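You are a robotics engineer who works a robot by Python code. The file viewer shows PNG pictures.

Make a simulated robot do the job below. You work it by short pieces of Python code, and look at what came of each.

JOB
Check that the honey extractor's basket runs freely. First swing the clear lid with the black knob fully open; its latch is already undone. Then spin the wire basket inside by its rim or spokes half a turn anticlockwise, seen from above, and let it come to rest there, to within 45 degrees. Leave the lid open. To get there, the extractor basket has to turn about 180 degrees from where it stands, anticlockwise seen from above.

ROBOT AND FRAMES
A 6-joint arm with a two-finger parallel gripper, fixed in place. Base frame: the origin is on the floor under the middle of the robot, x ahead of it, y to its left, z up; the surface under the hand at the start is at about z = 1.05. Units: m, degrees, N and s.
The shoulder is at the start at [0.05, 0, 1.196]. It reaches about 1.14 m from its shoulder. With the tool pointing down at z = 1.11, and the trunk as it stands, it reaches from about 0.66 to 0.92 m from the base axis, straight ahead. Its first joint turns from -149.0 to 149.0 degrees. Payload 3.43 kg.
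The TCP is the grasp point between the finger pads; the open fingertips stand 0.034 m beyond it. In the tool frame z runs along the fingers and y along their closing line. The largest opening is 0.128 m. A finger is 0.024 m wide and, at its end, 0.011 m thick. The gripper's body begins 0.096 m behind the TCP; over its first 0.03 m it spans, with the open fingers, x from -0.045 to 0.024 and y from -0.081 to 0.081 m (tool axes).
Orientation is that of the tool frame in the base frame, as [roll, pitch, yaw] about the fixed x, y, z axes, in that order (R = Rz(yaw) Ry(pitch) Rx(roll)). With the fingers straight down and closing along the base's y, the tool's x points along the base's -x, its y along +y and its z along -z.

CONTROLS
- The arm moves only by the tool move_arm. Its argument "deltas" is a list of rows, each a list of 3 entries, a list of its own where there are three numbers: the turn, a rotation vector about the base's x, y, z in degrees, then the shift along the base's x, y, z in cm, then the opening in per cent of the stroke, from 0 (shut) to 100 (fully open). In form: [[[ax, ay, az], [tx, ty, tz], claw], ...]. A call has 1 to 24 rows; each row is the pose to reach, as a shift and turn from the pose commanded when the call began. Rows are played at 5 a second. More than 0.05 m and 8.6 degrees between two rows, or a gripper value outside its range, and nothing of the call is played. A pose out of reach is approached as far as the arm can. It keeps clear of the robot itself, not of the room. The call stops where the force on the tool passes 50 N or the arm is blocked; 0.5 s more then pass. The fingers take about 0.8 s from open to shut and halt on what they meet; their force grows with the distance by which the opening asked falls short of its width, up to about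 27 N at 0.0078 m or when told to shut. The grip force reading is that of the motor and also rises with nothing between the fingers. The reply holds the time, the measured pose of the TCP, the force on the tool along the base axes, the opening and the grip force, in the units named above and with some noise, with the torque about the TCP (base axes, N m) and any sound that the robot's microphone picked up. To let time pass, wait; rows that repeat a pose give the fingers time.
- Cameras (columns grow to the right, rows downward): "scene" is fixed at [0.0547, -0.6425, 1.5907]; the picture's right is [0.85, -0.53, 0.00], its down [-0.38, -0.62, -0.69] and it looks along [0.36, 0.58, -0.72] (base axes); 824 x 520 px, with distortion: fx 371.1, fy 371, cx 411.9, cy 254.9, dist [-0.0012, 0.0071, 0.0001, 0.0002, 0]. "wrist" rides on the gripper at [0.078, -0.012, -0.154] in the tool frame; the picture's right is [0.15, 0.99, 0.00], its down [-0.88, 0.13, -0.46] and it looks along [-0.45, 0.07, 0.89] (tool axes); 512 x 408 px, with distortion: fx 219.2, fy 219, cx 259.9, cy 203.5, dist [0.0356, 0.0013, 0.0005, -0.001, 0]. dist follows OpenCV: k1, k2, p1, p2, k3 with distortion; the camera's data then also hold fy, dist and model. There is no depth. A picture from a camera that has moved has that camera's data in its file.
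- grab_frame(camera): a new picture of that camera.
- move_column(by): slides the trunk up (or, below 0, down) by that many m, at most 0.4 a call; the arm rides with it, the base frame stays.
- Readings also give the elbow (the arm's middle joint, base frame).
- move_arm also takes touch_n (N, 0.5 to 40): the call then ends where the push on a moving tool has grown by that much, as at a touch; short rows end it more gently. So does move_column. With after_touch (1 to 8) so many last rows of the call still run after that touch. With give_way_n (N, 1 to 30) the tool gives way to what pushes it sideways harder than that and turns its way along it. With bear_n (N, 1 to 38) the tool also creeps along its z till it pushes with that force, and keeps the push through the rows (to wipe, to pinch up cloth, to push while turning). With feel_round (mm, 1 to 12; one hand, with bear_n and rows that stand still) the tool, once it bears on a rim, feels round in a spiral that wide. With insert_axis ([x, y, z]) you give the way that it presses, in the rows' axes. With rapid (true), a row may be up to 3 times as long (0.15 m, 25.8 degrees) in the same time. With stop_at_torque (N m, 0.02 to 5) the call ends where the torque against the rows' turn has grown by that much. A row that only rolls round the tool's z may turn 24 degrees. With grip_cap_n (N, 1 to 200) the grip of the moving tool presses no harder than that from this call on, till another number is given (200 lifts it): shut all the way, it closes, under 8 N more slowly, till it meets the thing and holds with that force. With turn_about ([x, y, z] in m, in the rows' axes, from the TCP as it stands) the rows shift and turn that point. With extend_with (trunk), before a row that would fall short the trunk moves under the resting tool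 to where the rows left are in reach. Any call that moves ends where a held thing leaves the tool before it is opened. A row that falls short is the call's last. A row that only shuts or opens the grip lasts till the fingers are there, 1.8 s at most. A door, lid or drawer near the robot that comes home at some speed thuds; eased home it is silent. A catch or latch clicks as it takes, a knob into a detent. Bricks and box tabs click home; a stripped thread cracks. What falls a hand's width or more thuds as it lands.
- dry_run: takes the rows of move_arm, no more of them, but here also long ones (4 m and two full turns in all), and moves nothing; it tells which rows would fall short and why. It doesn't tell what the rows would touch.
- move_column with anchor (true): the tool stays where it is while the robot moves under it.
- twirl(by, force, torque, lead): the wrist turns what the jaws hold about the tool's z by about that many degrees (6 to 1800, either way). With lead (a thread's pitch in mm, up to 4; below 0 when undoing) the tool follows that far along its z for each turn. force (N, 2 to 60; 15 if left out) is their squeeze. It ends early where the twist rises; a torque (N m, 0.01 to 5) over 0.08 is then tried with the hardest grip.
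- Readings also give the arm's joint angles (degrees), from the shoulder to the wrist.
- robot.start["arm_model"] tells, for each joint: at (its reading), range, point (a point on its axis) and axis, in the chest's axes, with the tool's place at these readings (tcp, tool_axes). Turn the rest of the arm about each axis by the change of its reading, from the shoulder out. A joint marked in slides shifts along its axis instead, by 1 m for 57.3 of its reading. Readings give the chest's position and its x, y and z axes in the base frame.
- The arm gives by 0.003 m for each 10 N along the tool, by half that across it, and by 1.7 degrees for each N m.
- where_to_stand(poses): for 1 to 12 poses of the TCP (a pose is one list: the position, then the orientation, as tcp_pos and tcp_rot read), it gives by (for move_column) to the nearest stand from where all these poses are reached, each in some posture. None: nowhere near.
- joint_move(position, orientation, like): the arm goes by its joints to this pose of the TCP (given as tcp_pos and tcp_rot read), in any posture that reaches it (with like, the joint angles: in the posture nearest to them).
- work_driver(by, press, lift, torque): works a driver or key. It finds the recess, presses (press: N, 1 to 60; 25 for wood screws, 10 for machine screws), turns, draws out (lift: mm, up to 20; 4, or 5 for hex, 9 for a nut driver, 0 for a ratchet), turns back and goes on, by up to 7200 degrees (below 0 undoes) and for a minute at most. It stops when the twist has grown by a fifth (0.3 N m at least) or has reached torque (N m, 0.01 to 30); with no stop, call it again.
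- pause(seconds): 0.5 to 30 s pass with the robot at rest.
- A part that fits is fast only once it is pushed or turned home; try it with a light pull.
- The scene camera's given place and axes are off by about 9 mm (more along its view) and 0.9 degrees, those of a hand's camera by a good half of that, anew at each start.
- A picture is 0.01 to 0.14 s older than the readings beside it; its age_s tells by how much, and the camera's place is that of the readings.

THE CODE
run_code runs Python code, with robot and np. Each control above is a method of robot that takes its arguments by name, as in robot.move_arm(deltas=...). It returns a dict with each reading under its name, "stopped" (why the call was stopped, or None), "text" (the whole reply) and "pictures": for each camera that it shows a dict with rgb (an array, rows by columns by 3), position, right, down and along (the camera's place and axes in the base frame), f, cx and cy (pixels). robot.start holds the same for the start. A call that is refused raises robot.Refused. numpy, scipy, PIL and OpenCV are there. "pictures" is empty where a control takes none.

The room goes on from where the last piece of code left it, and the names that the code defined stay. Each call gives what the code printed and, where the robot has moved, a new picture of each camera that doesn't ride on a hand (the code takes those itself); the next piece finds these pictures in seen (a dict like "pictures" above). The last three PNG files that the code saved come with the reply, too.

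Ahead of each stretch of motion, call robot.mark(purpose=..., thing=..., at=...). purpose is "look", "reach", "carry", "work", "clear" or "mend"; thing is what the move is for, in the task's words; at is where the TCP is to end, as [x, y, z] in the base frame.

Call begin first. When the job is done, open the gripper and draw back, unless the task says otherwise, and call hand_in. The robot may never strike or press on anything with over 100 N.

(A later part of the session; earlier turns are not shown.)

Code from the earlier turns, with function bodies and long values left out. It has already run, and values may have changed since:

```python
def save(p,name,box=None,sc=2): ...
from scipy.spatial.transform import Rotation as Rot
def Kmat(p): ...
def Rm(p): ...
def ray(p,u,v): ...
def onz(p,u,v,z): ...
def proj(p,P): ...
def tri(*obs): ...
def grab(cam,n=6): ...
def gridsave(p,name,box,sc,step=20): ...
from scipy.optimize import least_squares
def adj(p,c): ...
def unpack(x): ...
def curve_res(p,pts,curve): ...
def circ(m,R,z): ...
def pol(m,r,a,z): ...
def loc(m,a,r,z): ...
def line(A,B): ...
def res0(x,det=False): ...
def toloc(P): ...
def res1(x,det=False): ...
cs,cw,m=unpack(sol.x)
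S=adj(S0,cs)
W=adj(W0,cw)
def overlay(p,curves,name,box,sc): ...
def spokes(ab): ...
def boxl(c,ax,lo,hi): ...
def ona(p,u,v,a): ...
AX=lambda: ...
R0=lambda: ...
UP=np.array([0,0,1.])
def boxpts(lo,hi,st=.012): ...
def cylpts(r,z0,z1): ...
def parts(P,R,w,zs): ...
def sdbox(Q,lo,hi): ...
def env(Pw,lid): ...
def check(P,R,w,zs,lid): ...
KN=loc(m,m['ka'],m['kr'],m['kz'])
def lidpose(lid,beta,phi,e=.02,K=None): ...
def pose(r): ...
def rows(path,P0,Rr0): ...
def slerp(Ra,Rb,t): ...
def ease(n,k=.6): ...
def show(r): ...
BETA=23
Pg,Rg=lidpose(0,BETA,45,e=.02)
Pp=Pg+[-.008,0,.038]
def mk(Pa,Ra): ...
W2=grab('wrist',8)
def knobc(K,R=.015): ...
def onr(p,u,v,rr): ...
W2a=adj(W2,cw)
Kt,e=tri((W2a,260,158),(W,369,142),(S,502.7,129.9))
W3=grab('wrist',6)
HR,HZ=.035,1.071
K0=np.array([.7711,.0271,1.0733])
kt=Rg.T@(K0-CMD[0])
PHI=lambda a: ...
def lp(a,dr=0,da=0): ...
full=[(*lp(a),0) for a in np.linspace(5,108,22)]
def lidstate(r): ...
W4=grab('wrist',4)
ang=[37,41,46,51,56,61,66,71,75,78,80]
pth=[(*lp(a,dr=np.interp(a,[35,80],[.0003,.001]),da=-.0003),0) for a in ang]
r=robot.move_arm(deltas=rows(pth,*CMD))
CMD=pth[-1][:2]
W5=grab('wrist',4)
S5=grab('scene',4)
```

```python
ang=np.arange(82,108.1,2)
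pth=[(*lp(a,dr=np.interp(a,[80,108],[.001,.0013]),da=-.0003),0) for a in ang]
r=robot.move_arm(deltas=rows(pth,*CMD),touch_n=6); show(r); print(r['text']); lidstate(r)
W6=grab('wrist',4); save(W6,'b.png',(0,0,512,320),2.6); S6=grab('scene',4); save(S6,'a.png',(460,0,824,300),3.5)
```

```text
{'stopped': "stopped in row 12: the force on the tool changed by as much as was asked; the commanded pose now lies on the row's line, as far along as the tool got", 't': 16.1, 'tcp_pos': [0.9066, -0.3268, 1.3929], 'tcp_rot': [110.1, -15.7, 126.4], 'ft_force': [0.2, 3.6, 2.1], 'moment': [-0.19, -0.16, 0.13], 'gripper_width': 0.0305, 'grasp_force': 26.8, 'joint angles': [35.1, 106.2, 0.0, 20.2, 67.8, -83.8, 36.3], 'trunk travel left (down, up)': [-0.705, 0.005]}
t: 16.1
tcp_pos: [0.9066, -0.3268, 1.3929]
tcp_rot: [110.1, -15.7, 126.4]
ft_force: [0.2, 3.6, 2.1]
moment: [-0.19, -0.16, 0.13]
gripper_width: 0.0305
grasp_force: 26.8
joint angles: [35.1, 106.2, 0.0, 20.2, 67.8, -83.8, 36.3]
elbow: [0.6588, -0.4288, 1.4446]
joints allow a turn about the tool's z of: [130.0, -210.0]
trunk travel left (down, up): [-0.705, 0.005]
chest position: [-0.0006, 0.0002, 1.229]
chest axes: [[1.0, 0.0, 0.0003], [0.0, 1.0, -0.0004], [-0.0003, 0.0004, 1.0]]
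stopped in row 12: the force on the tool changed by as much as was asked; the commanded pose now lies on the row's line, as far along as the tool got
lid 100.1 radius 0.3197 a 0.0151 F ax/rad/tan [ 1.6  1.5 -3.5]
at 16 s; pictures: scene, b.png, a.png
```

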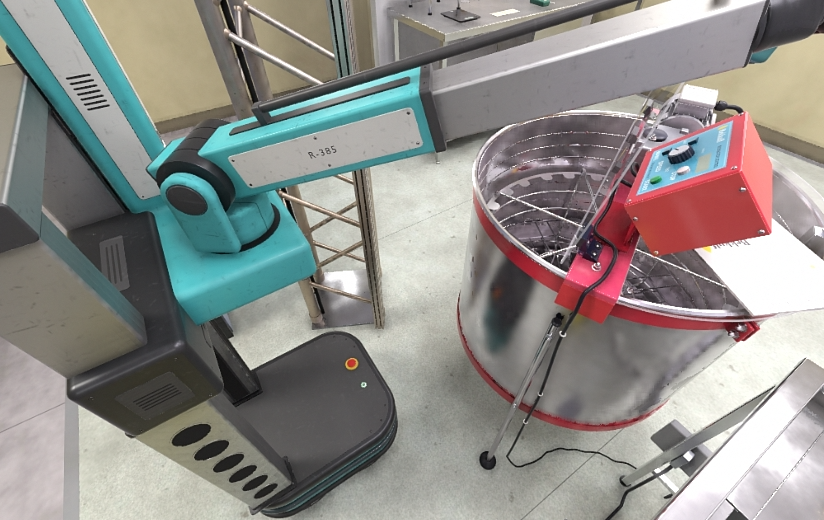

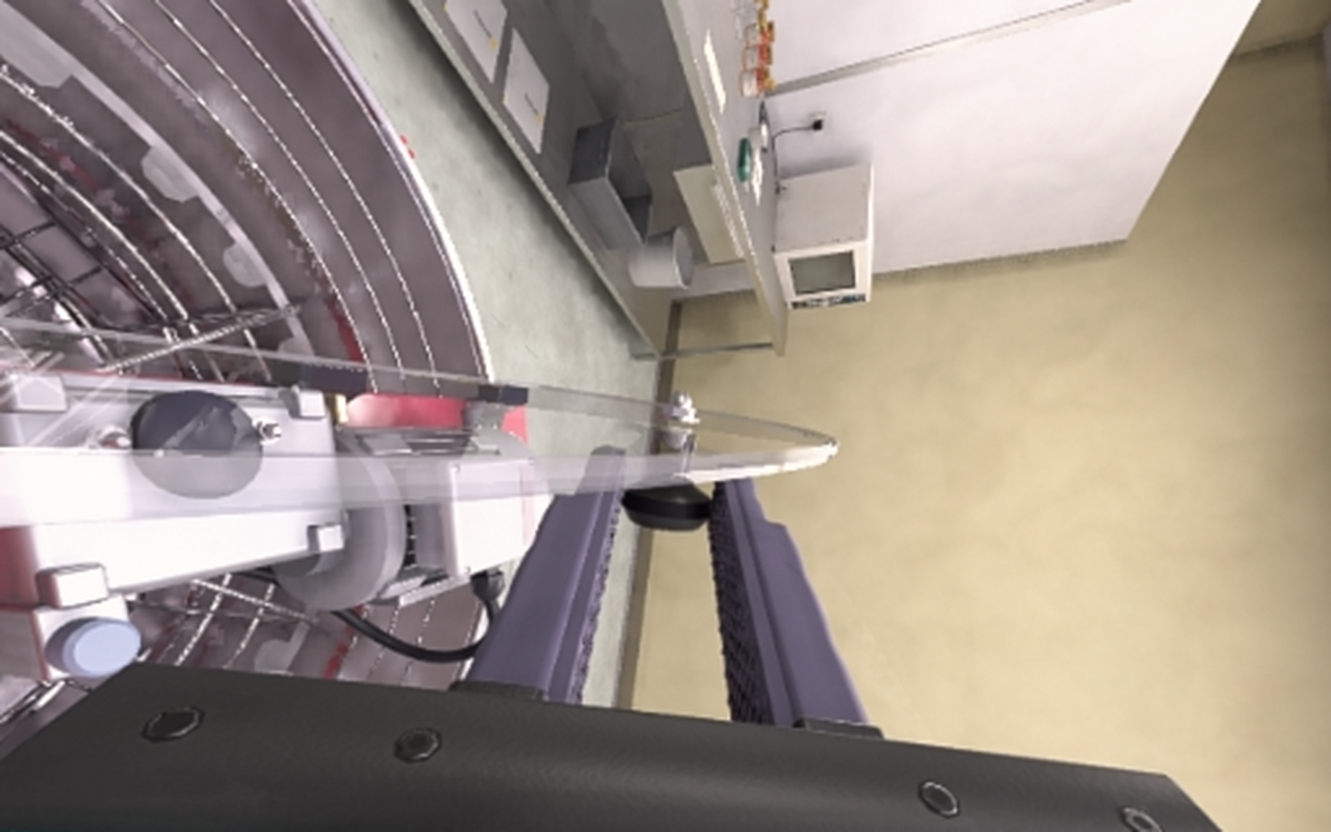

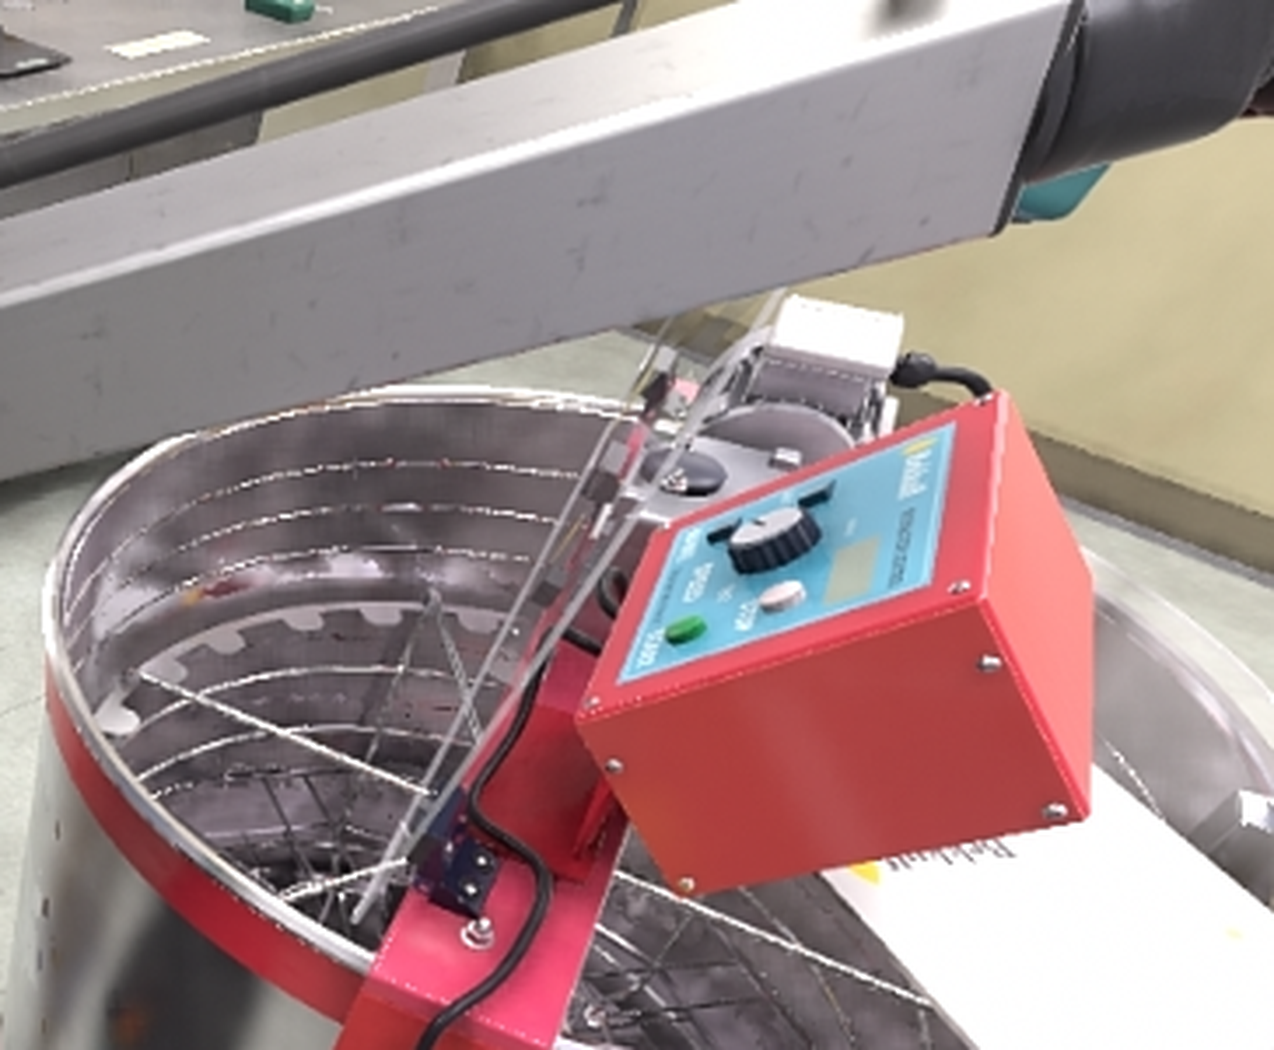

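```python
rL=r; PA,RA=pose(r); LID=100; ZS=1.23
def spose(a,tau,sig,rg=.24,e=.018,zs=None):
    er=np.array([np.cos(np.radians(a)),np.sin(np.radians(a)),0]); et=np.cross(UP,er)
    R=np.c_[er,-et,-UP]
    R=Rot.from_rotvec(-er*np.radians(tau)).as_matrix()@Rot.from_rotvec(-et*np.radians(sig)).as_matrix()@R
    return pol(m,rg,a,m['zs'] if zs is None else zs)-R[:,2]*e,R
def Rx(a):return Rot.from_euler('x',a,degrees=True).as_matrix()
def Ry(a):return Rot.from_euler('y',a,degrees=True).as_matrix()
def Rz(a):return Rot.from_euler('z',a,degrees=True).as_matrix()
RT=Ry(-90)@np.diag([-1.,1,-1])
def fk(q):
    B=Rz(-q[0])@Ry(90-q[1]); R=B@Rx(q[3])@Ry(-q[4])@Rx(q[5])@RT
    return np.array([.05,0,ZS])+B[:,0]*(.52+q[2]/57.3)+R[:,2]*.246,R
def ik(P,R):
    w=P-R[:,2]*.246-[.05,0,ZS]; L=np.linalg.norm(w); q0=-np.degrees(np.arctan2(w[1],w[0])); q1=90+np.degrees(np.arcsin(w[2]/L))
    e=Rot.from_matrix((Rz(-q0)@Ry(90-q1)).T@R@RT.T).as_euler('XYX',degrees=True)
    return np.array([q0,q1,(L-.52)*57.3,e[0],-e[1],e[2]])
print(ik(PA,RA),r['joint angles'])
for a,tau,sig in [(49,30,12),(49,26,14),(49,34,10),(64,22,10),(79,12,8),(79,5,8),(109,5,6),(109,20,8),(139,0,5),(139,10,8),(169,-12,4),(169,-18,4),(175,-18,4)]:
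    P,R=spose(a,tau,sig); print(a,tau,sig,ik(P,R).round(0),check(P,R,.04,ZS,LID))
```

```text
[ 35.1794 106.268   20.1722  67.7781 -83.8294  36.3259] [35.1, 106.2, 0.0, 20.2, 67.8, -83.8, 36.3]
49 30 12 [  5.  81.  21.  -9. -50. 127.] (0.888, 50, {'fing': ('bridge', 0.074), 'body': ('bridge', 0.034), 'body_box': 0.277, 'cam': ('drum', 0.042), 'boom': ('drum', 0.042), 'boom_box': 0.251})
49 26 14 [  6.  81.  22.  -3. -52. 123.] (0.895, 52, {'fing': ('bridge', 0.066), 'body': ('bridge', 0.024), 'body_box': 0.262, 'cam': ('drum', 0.051), 'boom': ('drum', 0.05), 'boom_box': 0.235})
49 34 10 [  4.  80.  21. -15. -47. 131.] (0.882, 47, {'fing': ('bridge', 0.082), 'body': ('bridge', 0.043), 'body_box': 0.294, 'cam': ('drum', 0.03), 'boom': ('drum', 0.033), 'boom_box': 0.267})
64 22 10 [  6.  82.  19.   2. -58. 108.] (0.86, 58, {'fing': ('bridge', 0.102), 'body': ('bridge', 0.058), 'body_box': 0.252, 'cam': ('drum', 0.043), 'boom': ('drum', 0.053), 'boom_box': 0.239})
79 12 8 [  6.  82.  19.   7. -70.  92.] (0.847, 70, {'fing': ('drum', 0.112), 'body': ('bridge', 0.081), 'body_box': 0.235, 'cam': ('drum', 0.044), 'boom': ('drum', 0.063), 'boom_box': 0.229})
79 5 8 [  6.  83.  20.   8. -77.  93.] (0.877, 77, {'fing': ('drum', 0.112), 'body': ('bridge', 0.07), 'body_box': 0.242, 'cam': ('drum', 0.048), 'boom': ('drum', 0.07), 'boom_box': 0.225})
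109 5 6 [  8.  82.  14.   8. -80.  62.] (0.773, 80, {'fing': ('drum', 0.112), 'body': ('drum', 0.103), 'body_box': 0.199, 'cam': ('drum', 0.042), 'boom': ('drum', 0.062), 'boom_box': 0.213})
109 20 8 [ 11.  80.  12.  18. -68.  53.] (0.722, 68, {'fing': ('drum', 0.112), 'body': ('drum', 0.099), 'body_box': 0.176, 'cam': ('drum', 0.039), 'boom': ('drum', 0.047), 'boom_box': 0.194})
139 0 5 [ 13.  82.  11.   2. -86.  28.] (0.711, 86, {'fing': ('drum', 0.113), 'body': ('bridge', 0.094), 'body_box': 0.153, 'cam': ('drum', 0.041), 'boom': ('drum', 0.061), 'boom_box': 0.171})
139 10 8 [ 17.  81.  11.  12. -84.  22.] (0.704, 84, {'fing': ('drum', 0.112), 'body': ('lid', 0.068), 'body_box': 0.124, 'cam': ('drum', 0.046), 'boom': ('drum', 0.058), 'boom_box': 0.146})
169 -12 4 [ 18.  81.   9. -12. -84.  -4.] (0.682, 84, {'fing': ('bridge', 0.08), 'body': ('bridge', 0.034), 'body_box': 0.134, 'cam': ('drum', 0.037), 'boom': ('drum', 0.056), 'boom_box': 0.152})
169 -18 4 [ 15.  80.   9. -18. -83.  -1.] (0.681, 83, {'fing': ('bridge', 0.089), 'body': ('bridge', 0.046), 'body_box': 0.16, 'cam': ('drum', 0.034), 'boom': ('drum', 0.048), 'boom_box': 0.174})
175 -18 4 [ 17.  80.   9. -19. -81.  -9.] (0.676, 81, {'fing': ('bridge', 0.071), 'body': ('bridge', 0.029), 'body_box': 0.147, 'cam': ('drum', 0.034), 'boom': ('drum', 0.048), 'boom_box': 0.161})
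at 16 s; pictures: none, as the robot has not moved
```

```python
from scipy.interpolate import PchipInterpolator, CubicSpline, BSpline
TAU=lambda a: float(np.interp(a,[49,79,109,139,169,180],[31,17,6,-4,-15,-20])); SIG=lambda a: float(np.interp(a,[49,79,109,139,169],[12,9,7,6,5]))
sp=lambda a,e=.018: spose(a,TAU(a),SIG(a),e=e)
KO=PA+RA@kt
G=Rot.from_rotvec(AX()*np.radians(LID)).as_matrix(); eR=G@R0(); eN=G@UP
PF,RF=sp(49.1,e=.075)
def bspl(C):
    n=len(C); kn=np.r_[[0]*3,np.linspace(0,1,n-2),[1]*3]; return BSpline(kn,np.array(C),3)
def resample(f,dp=.03,da=6.,k=.5,nmin=3):
    u=np.linspace(0,1,301); Q=[f(x) for x in u]
    s=np.r_[0,np.cumsum([np.hypot(np.linalg.norm(b[0]-a[0])/dp,np.degrees(Rot.from_matrix(b[1]@a[1].T).magnitude())/da) for a,b in zip(Q,Q[1:])])]
    n=max(nmin,int(np.ceil(s[-1]+2))); v=np.minimum(1,np.minimum(np.arange(1,n+1),np.arange(n,0,-1))/3.); t=np.cumsum(v)/v.sum()
    return [f(x) for x in np.interp(t*s[-1],s,u)]
qA=ik(PA,RA); qB=ik(PA-RA[:,2]*.055,RA); qC=ik(PA-RA[:,2]*.11+eR*.065-eN*.01,RA)
qD=ik(PA-RA[:,2]*.11+eR*.075-eN*.12,slerp(RA,RF,.04))
qE=ik(loc(m,.0,.21,1.2),slerp(RA,RF,.65)); qF=ik(PF-RF[:,2]*.12+[0,0,.02],RF); qG=ik(PF,RF)
B=bspl([qA,qB,qC,qD,qE,qF,qG]); TR=resample(lambda x:fk(B(x)),.045,9.)
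print(len(TR)); Pq,Rq=PA,RA
for P,R in TR:
    d=parts(P,R,.046,ZS)[0]; c=check(P,R,.046,ZS,LID)
    print(toloc(P).round(3),ik(P,R).round(0),round(np.linalg.norm(P-Pq),3),round(np.degrees(Rot.from_matrix(R@Rq.T).magnitude()),1),'knob',round(np.linalg.norm(d['fing']-KO,axis=1).min()-.016,3),[v for v in c[2].values() if isinstance(v,tuple)]); Pq,Rq=P,R
```

```text
24
[-0.017 -0.033  1.398] [ 36. 107.  20.  68. -85.  36.] 0.015 0.0 knob 0.006 [('lid', 0.011), ('lid', 0.029), ('lid', 0.035), ('lid', 0.051)]
[-0.041 -0.041  1.414] [ 38. 108.  20.  69. -87.  37.] 0.029 0.0 knob 0.019 [('lid', 0.016), ('lid', 0.034), ('lid', 0.06), ('lid', 0.074)]
[-0.07  -0.048  1.445] [ 40. 110.  20.  69. -89.  38.] 0.044 0.1 knob 0.053 [('lid', 0.017), ('lid', 0.051), ('lid', 0.102), ('lid', 0.11)]
[-0.091 -0.039  1.482] [ 41. 113.  20.  69. -91.  41.] 0.043 0.4 knob 0.085 [('lid', 0.016), ('lid', 0.08), ('lid', 0.139), ('lid', 0.146)]
[-0.094 -0.005  1.5  ] [ 40. 115.  19.  67. -90.  45.] 0.039 2.3 knob 0.1 [('lid', 0.025), ('lid', 0.086), ('lid', 0.154), ('lid', 0.166)]
[-0.081  0.025  1.482] [ 37. 115.  17.  63. -88.  49.] 0.037 4.5 knob 0.093 [('lid', 0.033), ('lid', 0.059), ('lid', 0.143), ('lid', 0.161)]
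[-0.067  0.047  1.456] [ 35. 115.  16.  59. -86.  53.] 0.037 4.7 knob 0.084 [('lid', 0.044), ('lid', 0.03), ('lid', 0.131), ('lid', 0.15)]
[-0.053  0.065  1.427] [ 33. 114.  15.  55. -83.  58.] 0.037 4.7 knob 0.072 [('lid', 0.048), ('lid', 0.027), ('lid', 0.125), ('lid', 0.13)]
[-0.04   0.082  1.396] [ 30. 113.  14.  50. -80.  62.] 0.037 4.7 knob 0.07 [('lid', 0.054), ('lid', 0.031), ('lid', 0.127), ('lid', 0.111)]
[-0.027  0.097  1.365] [ 28. 112.  13.  46. -78.  66.] 0.037 4.7 knob 0.079 [('lid', 0.063), ('lid', 0.03), ('lid', 0.13), ('lid', 0.1)]
[-0.016  0.112  1.333] [ 25. 110.  12.  41. -75.  71.] 0.037 4.7 knob 0.093 [('lid', 0.07), ('lid', 0.037), ('lid', 0.14), ('lid', 0.099)]
[-0.005  0.126  1.3  ] [ 23. 109.  11.  36. -72.  76.] 0.037 4.8 knob 0.113 [('lid', 0.076), ('lid', 0.048), ('lid', 0.155), ('lid', 0.106)]
[0.006 0.139 1.268] [ 20. 107.  10.  30. -70.  81.] 0.037 4.8 knob 0.133 [('motor', 0.08), ('lid', 0.059), ('lid', 0.168), ('lid', 0.12)]
[0.018 0.151 1.235] [ 17. 105.  10.  25. -67.  87.] 0.037 4.8 knob 0.154 [('motor', 0.082), ('lid', 0.069), ('lid', 0.18), ('lid', 0.138)]
[0.031 0.161 1.203] [ 15. 103.  10.  19. -65.  93.] 0.037 4.9 knob 0.175 [('lid', 0.084), ('lid', 0.077), ('lid', 0.19), ('lid', 0.155)]
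[0.048 0.167 1.171] [ 12. 101.  10.  13. -63. 100.] 0.037 4.9 knob 0.197 [('lid', 0.083), ('lid', 0.082), ('lid', 0.196), ('lid', 0.167)]
[0.068 0.17  1.139] [ 10.  98.  11.   7. -62. 106.] 0.037 4.6 knob 0.22 [('lid', 0.078), ('motor', 0.082), ('motor', 0.195), ('lid', 0.175)]
[0.089 0.169 1.107] [  8.  96.  12.   2. -60. 112.] 0.039 4.2 knob 0.244 [('lid', 0.07), ('lid', 0.082), ('motor', 0.194), ('lid', 0.179)]
[0.112 0.166 1.074] [  6.  94.  13.  -2. -59. 118.] 0.04 3.5 knob 0.271 [('lid', 0.067), ('lid', 0.077), ('drum', 0.162), ('motor', 0.175)]
[0.134 0.16  1.04 ] [  5.  91.  15.  -6. -58. 122.] 0.042 2.8 knob 0.3 [('lid', 0.068), ('lid', 0.068), ('drum', 0.127), ('drum', 0.155)]
[0.155 0.151 1.003] [  4.  88.  16.  -8. -56. 125.] 0.043 1.9 knob 0.332 [('bridge', 0.068), ('lid', 0.056), ('drum', 0.09), ('drum', 0.128)]
[0.173 0.141 0.965] [  4.  86.  18.  -9. -54. 127.] 0.044 1.1 knob 0.365 [('bridge', 0.068), ('lid', 0.045), ('drum', 0.057), ('drum', 0.099)]
[0.183 0.134 0.938] [  4.  84.  18. -10. -52. 127.] 0.029 0.3 knob 0.388 [('bridge', 0.071), ('lid', 0.048), ('drum', 0.042), ('drum', 0.08)]
[0.187 0.129 0.925] [  4.  83.  19. -10. -52. 127.] 0.015 0.0 knob 0.399 [('bridge', 0.073), ('bridge', 0.048), ('drum', 0.04), ('drum', 0.071)]
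at 16 s; pictures: none, as the robot has not moved
```

```python
qB=ik(PA-RA[:,2]*.055+eN*.003,RA); qC=ik(PA-RA[:,2]*.125+eR*.075-eN*.008,RA)
qD=ik(PA-RA[:,2]*.125+eR*.075-eN*.175,slerp(RA,RF,.10))
qE=ik(loc(m,.0,.23,1.2),slerp(RA,RF,.65))
B=bspl([qA,qB,qC,qD,qE,qF,qG]); TR=resample(lambda x:fk(B(x)),.046,11.)
print(len(TR)); Pq,Rq=PA,RA
for P,R in TR:
    d=parts(P,R,.046,ZS)[0]; c=check(P,R,.046,ZS,LID)
    print(toloc(P).round(3),ik(P,R).round(0),round(np.linalg.norm(P-Pq),3),round(np.degrees(Rot.from_matrix(R@Rq.T).magnitude()),1),'knob',round(np.linalg.norm(d['fing']-KO,axis=1).min()-.016,3),[v for v in c[2].values() if isinstance(v,tuple)]); Pq,Rq=P,R
print(robot.dry_run(deltas=rows([(P,R,.046) for P,R in TR],PA,RA))['text'])
```

```text
24
[-0.017 -0.034  1.399] [ 36. 107.  20.  68. -85.  36.] 0.015 0.0 knob 0.006 [('lid', 0.012), ('lid', 0.03), ('lid', 0.035), ('lid', 0.052)]
[-0.041 -0.043  1.414] [ 38. 108.  20.  69. -87.  37.] 0.03 0.0 knob 0.019 [('lid', 0.018), ('lid', 0.036), ('lid', 0.061), ('lid', 0.074)]
[-0.071 -0.051  1.446] [ 40. 110.  20.  69. -89.  38.] 0.045 0.2 knob 0.056 [('lid', 0.02), ('lid', 0.054), ('lid', 0.104), ('lid', 0.111)]
[-0.094 -0.043  1.484] [ 41. 113.  20.  69. -91.  41.] 0.044 0.7 knob 0.089 [('lid', 0.019), ('lid', 0.084), ('lid', 0.143), ('lid', 0.148)]
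[-0.106 -0.012  1.512] [ 41. 116.  19.  68. -91.  45.] 0.043 1.8 knob 0.115 [('lid', 0.038), ('lid', 0.103), ('lid', 0.17), ('lid', 0.179)]
[-0.102  0.029  1.513] [ 39. 117.  17.  64. -90.  49.] 0.041 3.6 knob 0.125 [('lid', 0.053), ('lid', 0.092), ('lid', 0.178), ('lid', 0.192)]
[-0.09   0.061  1.492] [ 36. 118.  15.  60. -87.  54.] 0.04 4.7 knob 0.123 [('lid', 0.071), ('lid', 0.074), ('lid', 0.174), ('lid', 0.191)]
[-0.075  0.085  1.463] [ 33. 117.  14.  55. -85.  59.] 0.04 4.9 knob 0.115 [('lid', 0.08), ('lid', 0.066), ('lid', 0.169), ('lid', 0.174)]
[-0.06   0.103  1.431] [ 31. 116.  13.  51. -82.  63.] 0.04 4.8 knob 0.105 [('lid', 0.083), ('lid', 0.07), ('lid', 0.166), ('lid', 0.155)]
[-0.045  0.119  1.397] [ 28. 115.  11.  46. -79.  68.] 0.04 4.8 knob 0.104 [('lid', 0.09), ('lid', 0.068), ('lid', 0.166), ('lid', 0.141)]
[-0.032  0.133  1.361] [ 25. 113.  11.  41. -76.  72.] 0.04 4.7 knob 0.114 [('lid', 0.096), ('lid', 0.064), ('lid', 0.169), ('lid', 0.135)]
[-0.019  0.146  1.326] [ 23. 111.  10.  36. -73.  77.] 0.04 4.7 knob 0.128 [('lid', 0.1), ('lid', 0.073), ('lid', 0.18), ('lid', 0.136)]
[-0.005  0.158  1.289] [ 20. 109.   9.  30. -70.  82.] 0.04 4.8 knob 0.147 [('lid', 0.102), ('lid', 0.082), ('lid', 0.191), ('lid', 0.145)]
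[0.009 0.169 1.253] [ 17. 107.   9.  24. -68.  88.] 0.04 4.8 knob 0.166 [('motor', 0.101), ('lid', 0.09), ('lid', 0.201), ('lid', 0.159)]
[0.024 0.176 1.217] [ 14. 104.   9.  19. -65.  94.] 0.04 4.8 knob 0.185 [('lid', 0.103), ('lid', 0.096), ('lid', 0.208), ('lid', 0.173)]
[0.043 0.181 1.182] [ 11. 102.   9.  13. -63. 100.] 0.04 4.9 knob 0.204 [('lid', 0.098), ('lid', 0.098), ('lid', 0.212), ('lid', 0.183)]
[0.064 0.181 1.147] [  9.  99.  10.   7. -62. 107.] 0.04 4.7 knob 0.224 [('lid', 0.091), ('motor', 0.094), ('motor', 0.208), ('lid', 0.188)]
[0.087 0.178 1.113] [  7.  96.  12.   2. -60. 113.] 0.041 4.3 knob 0.246 [('lid', 0.08), ('lid', 0.092), ('drum', 0.199), ('lid', 0.188)]
[0.11  0.172 1.078] [  6.  94.  13.  -2. -59. 118.] 0.042 3.6 knob 0.272 [('lid', 0.072), ('lid', 0.084), ('drum', 0.164), ('drum', 0.18)]
[0.133 0.163 1.042] [  5.  91.  15.  -6. -58. 122.] 0.043 2.8 knob 0.3 [('lid', 0.071), ('lid', 0.073), ('drum', 0.128), ('drum', 0.156)]
[0.154 0.153 1.005] [  4.  89.  16.  -8. -56. 125.] 0.044 2.0 knob 0.331 [('bridge', 0.069), ('lid', 0.058), ('drum', 0.091), ('drum', 0.129)]
[0.173 0.142 0.966] [  4.  86.  18.  -9. -54. 127.] 0.045 1.1 knob 0.364 [('bridge', 0.068), ('lid', 0.045), ('drum', 0.057), ('drum', 0.1)]
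[0.183 0.134 0.939] [  4.  84.  18. -10. -52. 127.] 0.03 0.3 knob 0.387 [('bridge', 0.071), ('lid', 0.048), ('drum', 0.042), ('drum', 0.08)]
[0.187 0.129 0.925] [  4.  83.  19. -10. -52. 127.] 0.015 0.0 knob 0.399 [('bridge', 0.073), ('bridge', 0.048), ('drum', 0.04), ('drum', 0.071)]
every row is in reach
at 16 s; pictures: scene
```

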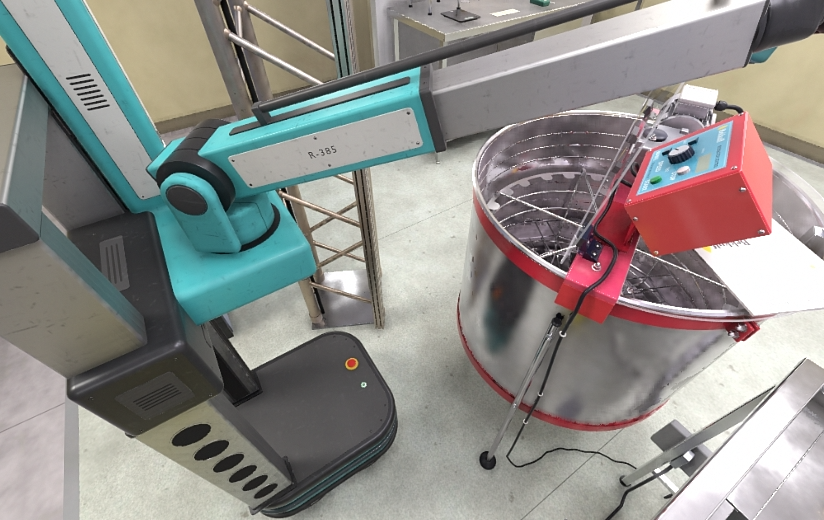

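```python
robot.mark(purpose='clear',thing='black knob of the open lid',at=PA.tolist())
r=robot.move_arm(deltas=[[[0,0,0],[0,0,0],.046/.128*100]]); show(r)
W7=grab('wrist',4); save(np.hstack([W6['rgb'][130:240,150:350],W7['rgb'][130:240,150:350]]),'b.png',None,3.5)
```

```text
{'stopped': None, 't': 16.9, 'tcp_pos': [0.9067, -0.3279, 1.3916], 'tcp_rot': [110.2, -16.2, 125.4], 'ft_force': [0.2, 0.2, 0.5], 'moment': [0.03, -0.01, -0.02], 'gripper_width': 0.0456, 'grasp_force': 0.0, 'joint angles': [35.1, 106.2, 0.0, 20.0, 67.4, -83.1, 37.0], 'trunk travel left (down, up)': [-0.705, 0.005]}
at 17 s; pictures: scene, b.png
```

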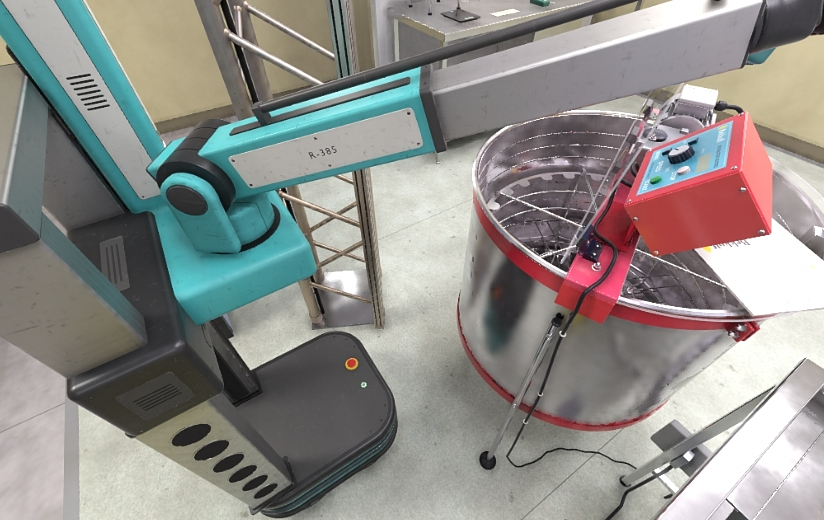

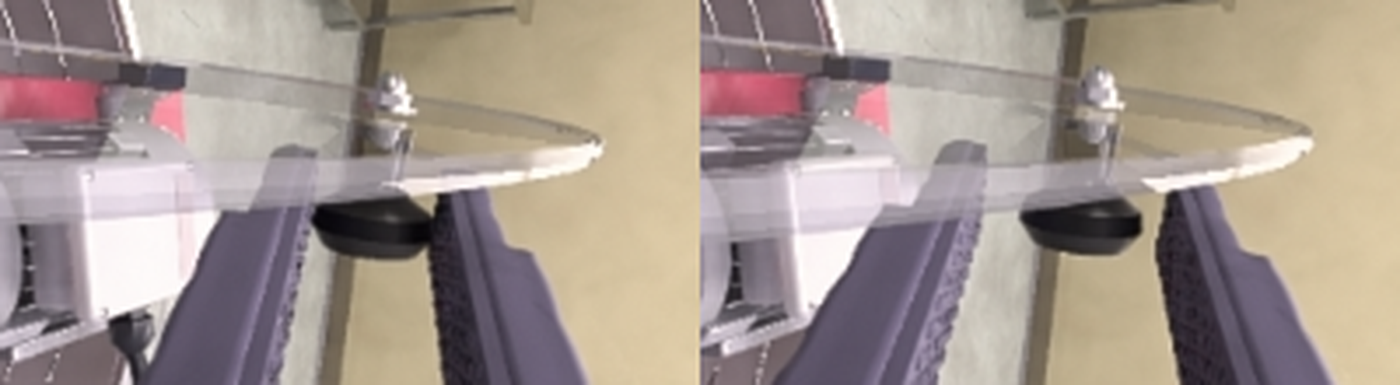

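```python
CMD=pose(r)
robot.mark(purpose='reach',thing='spoke of the wire basket',at=sp(49.1)[0].tolist())
pth=[(P,R,.046) for P,R in TR]
r=robot.move_arm(deltas=rows(pth,*CMD)); show(r); print(PF)
W8=grab('wrist',8); S8=grab('scene',8)
cv=[circ(m,m['Rb'],m['zb'])[::3]]+spokes(m['ab'])
overlay(adj(W8,cw),cv,'b.png',(0,0,512,320),2.8); overlay(adj(S8,cs),cv,'a.png',(455,0,824,330),3.4)
```

```text
{'stopped': None, 't': 22.1, 'tcp_pos': [1.0175, -0.104, 0.9228], 'tcp_rot': [148.5, -10.6, 55.3], 'ft_force': [-0.1, -0.9, -0.1], 'moment': [-0.04, 0.0, 0.0], 'gripper_width': 0.0456, 'grasp_force': 0.0, 'joint angles': [4.3, 83.2, 0.0, 18.8, -9.5, -51.3, 127.2], 'trunk travel left (down, up)': [-0.705, 0.005]}
[ 1.0174 -0.1049  0.9249]
at 22 s; pictures: scene, b.png, a.png
```

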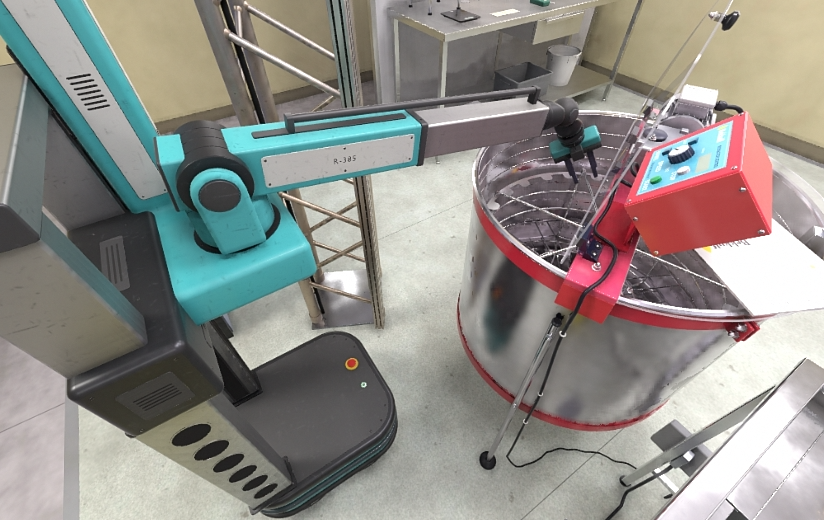

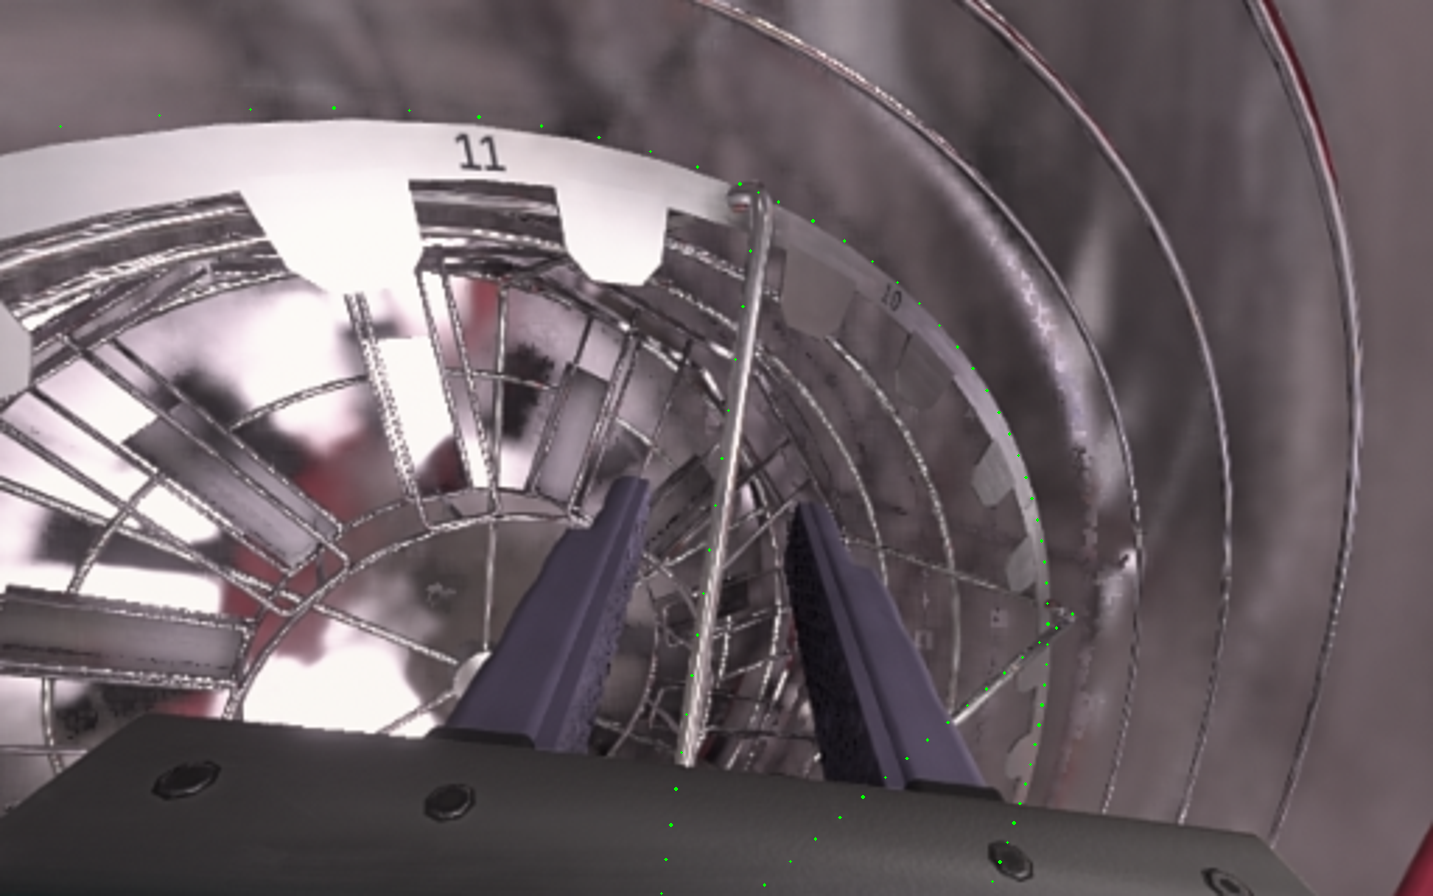

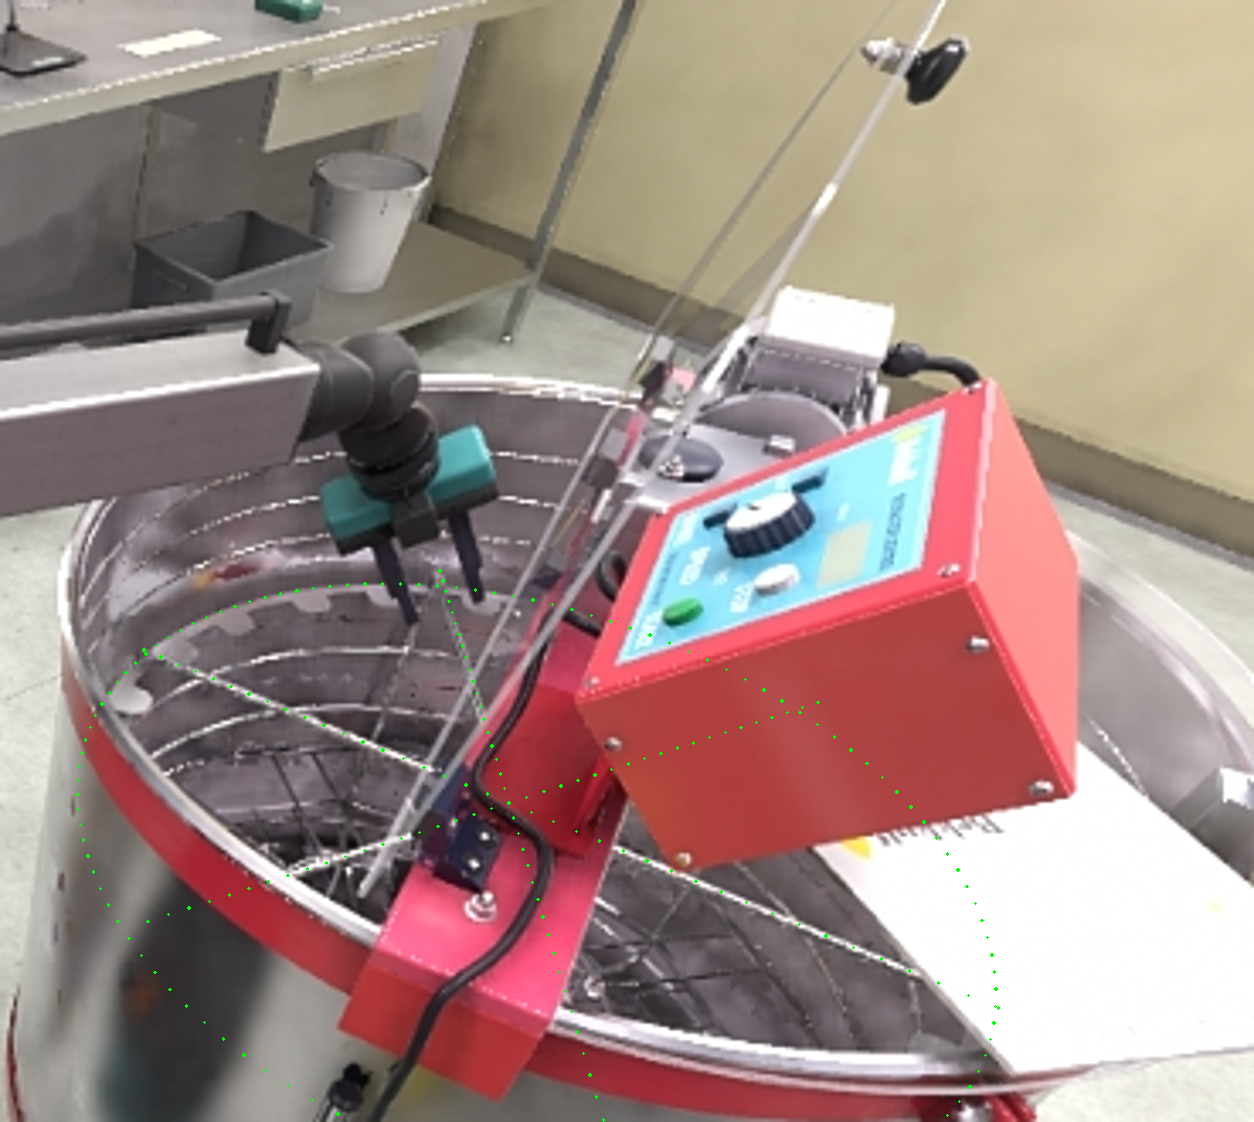

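```python
W8a=adj(W8,cw)
def rs(x):
    L=lambda k: line(pol(m,0,0,x[1]),pol(m,.35,x[0]+60*k,x[1]))
    f=lambda pts: np.array(pts)/2.8-.5
    return np.r_[curve_res(W8a,f([(764,220),(737,410),(715,560),(686,760)]),L(0)),curve_res(W8a,f([(960,720),(1060,626)]),L(-1)),
       curve_res(W2a,f([(245,182),(430,297),(590,398)]),L(0)),curve_res(W,np.array([(140,176),(176,206),(220,244)]),L(0))/1.5,curve_res(S,np.array([(588.5,185),(593,198)]),L(0))]
o=least_squares(rs,[49,.862],x_scale=[1,.01]); print(o.x,o.fun.round(1))
A0=float(o.x[0]); assert abs(o.x[1]-.862)<.008; m['zs']=m['zsh']=float(o.x[1])
CMD=pose(r); P1,R1=sp(A0,e=.016)
pth=[(CMD[0]+(P1-CMD[0])*t,slerp(CMD[1],R1,t),.046-.02*t) for t in ease(5)]
r=robot.move_arm(deltas=rows(pth,*CMD)); show(r); CMD=(P1,R1)
assert r['stopped'] is None and np.linalg.norm(r['ft_force'])<4
r=robot.move_arm(deltas=[[[0,0,0],[0,0,0],0]],grip_cap_n=12); show(r)
W9=grab('wrist',6); overlay(adj(W9,cw),spokes(A0),'b.png',(100,0,420,300),3)
```

```text
[48.6283  0.8637] [ 0.1  0.4  0.4  0.7  0.7 -1.4 -0.3 -0.3  0.4  0.4 -0.1 -0.2 -1.4 -0.7]
{'stopped': None, 't': 23.9, 'tcp_pos': [1.0492, -0.1169, 0.8777], 'tcp_rot': [148.6, -10.1, 54.6], 'ft_force': [0.5, -0.5, 0.9], 'moment': [-0.02, 0.01, -0.02], 'gripper_width': 0.025, 'grasp_force': 0.1, 'joint angles': [4.8, 80.6, 0.0, 21.1, -10.4, -49.1, 127.9], 'trunk travel left (down, up)': [-0.705, 0.005]}
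{'stopped': None, 't': 25.3, 'tcp_pos': [1.0492, -0.1166, 0.8775], 'tcp_rot': [148.7, -10.2, 54.5], 'ft_force': [-1.4, 0.8, 0.5], 'moment': [0.08, -0.03, -0.12], 'gripper_width': 0.0085, 'grasp_force': 16.4, 'joint angles': [4.8, 80.6, 0.0, 21.1, -10.3, -49.1, 128.2], 'trunk travel left (down, up)': [-0.705, 0.005]}
at 25 s; pictures: scene, b.png
```

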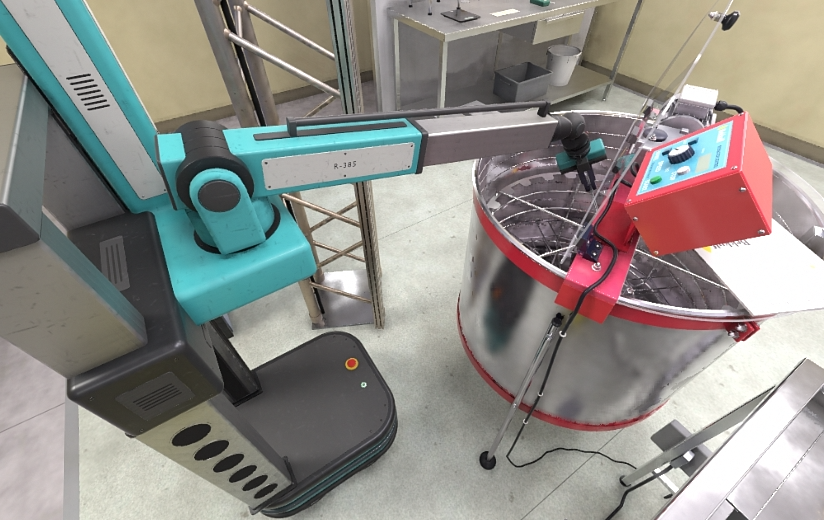

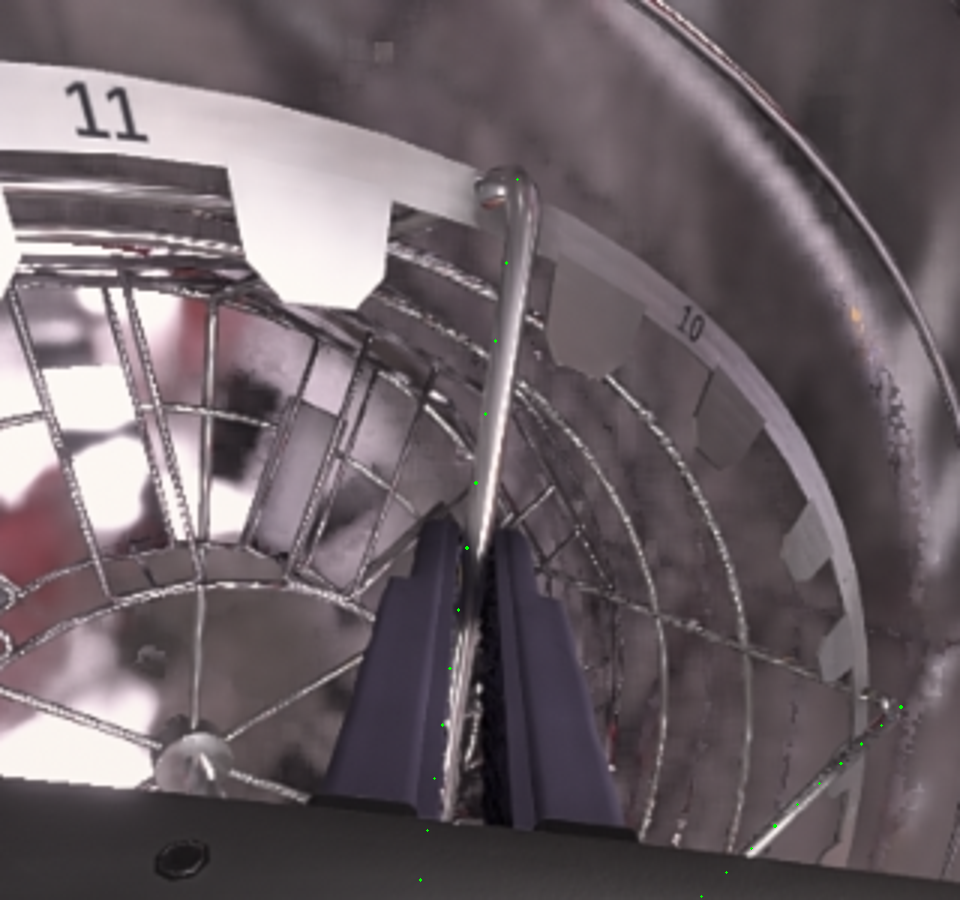

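```python
A1=A0+90
pth=[(*sp(A0+90*t,e=.016),0) for t in ease(20,.85)]
rw=rows(pth,*CMD); print(robot.dry_run(deltas=rw)['text'])
print(min(min(v[1] for v in check(P,R,.01,ZS,LID)[2].values() if isinstance(v,tuple)) for P,R,_ in pth))
robot.mark(purpose='work',thing='wire basket: first quarter turn anticlockwise by a spoke',at=pth[-1][0].tolist())
r=robot.move_arm(deltas=rw); show(r); CMD=pth[-1][:2]; print(CMD[0])
W10=grab('wrist',6); S10=grab('scene',6); overlay(adj(W10,cw),spokes(A1),'b.png',(0,0,512,320),2.6); overlay(adj(S10,cs),spokes(A1),'a.png',(420,60,720,330),3.6)
```

```text
every row is in reach
0.036
Traceback (most recent call last):
  File "code24", line 7, in <module>
    r=robot.move_arm(deltas=rw); show(r); CMD=pth[-1][:2]; print(CMD[0])
Refused: row 10 steps farther than a row can; nothing moved
at 25 s; pictures: scene
```

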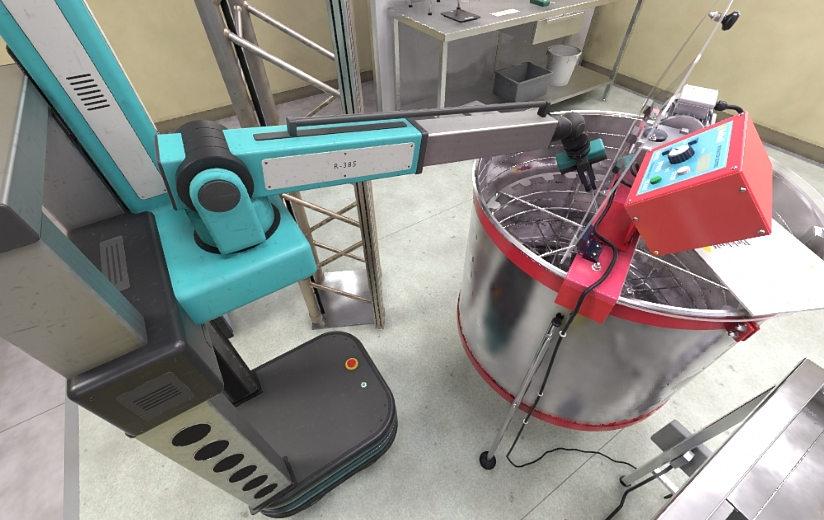

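```python
def trap(n,k=5):
    v=np.minimum(1,np.minimum(np.arange(1,n+1)-.4,np.arange(n,0,-1)-.4)/k); return np.cumsum(v)/v.sum()
pth=[(*sp(A0+90*t,e=.016),0) for t in trap(20)]
r=robot.move_arm(deltas=rows(pth,*CMD)); show(r); CMD=pth[-1][:2]; print(CMD[0])
W10=grab('wrist',6); S10=grab('scene',6); overlay(adj(W10,cw),spokes(A1),'b.png',(0,0,512,320),2.6); overlay(adj(S10,cs),spokes(A1),'a.png',(420,60,720,330),3.6)
```

```text
{'stopped': None, 't': 29.6, 'tcp_pos': [0.7218, -0.1408, 0.8809], 'tcp_rot': [-176.4, -5.9, 138.2], 'ft_force': [-1.2, 1.3, 0.3], 'moment': [0.1, -0.05, 0.08], 'gripper_width': 0.0085, 'grasp_force': 17.1, 'joint angles': [11.8, 81.7, 0.0, 11.7, -0.2, -88.6, 29.8], 'trunk travel left (down, up)': [-0.705, 0.005]}
[ 0.7209 -0.1409  0.8796]
at 30 s; pictures: scene, b.png, a.png
```

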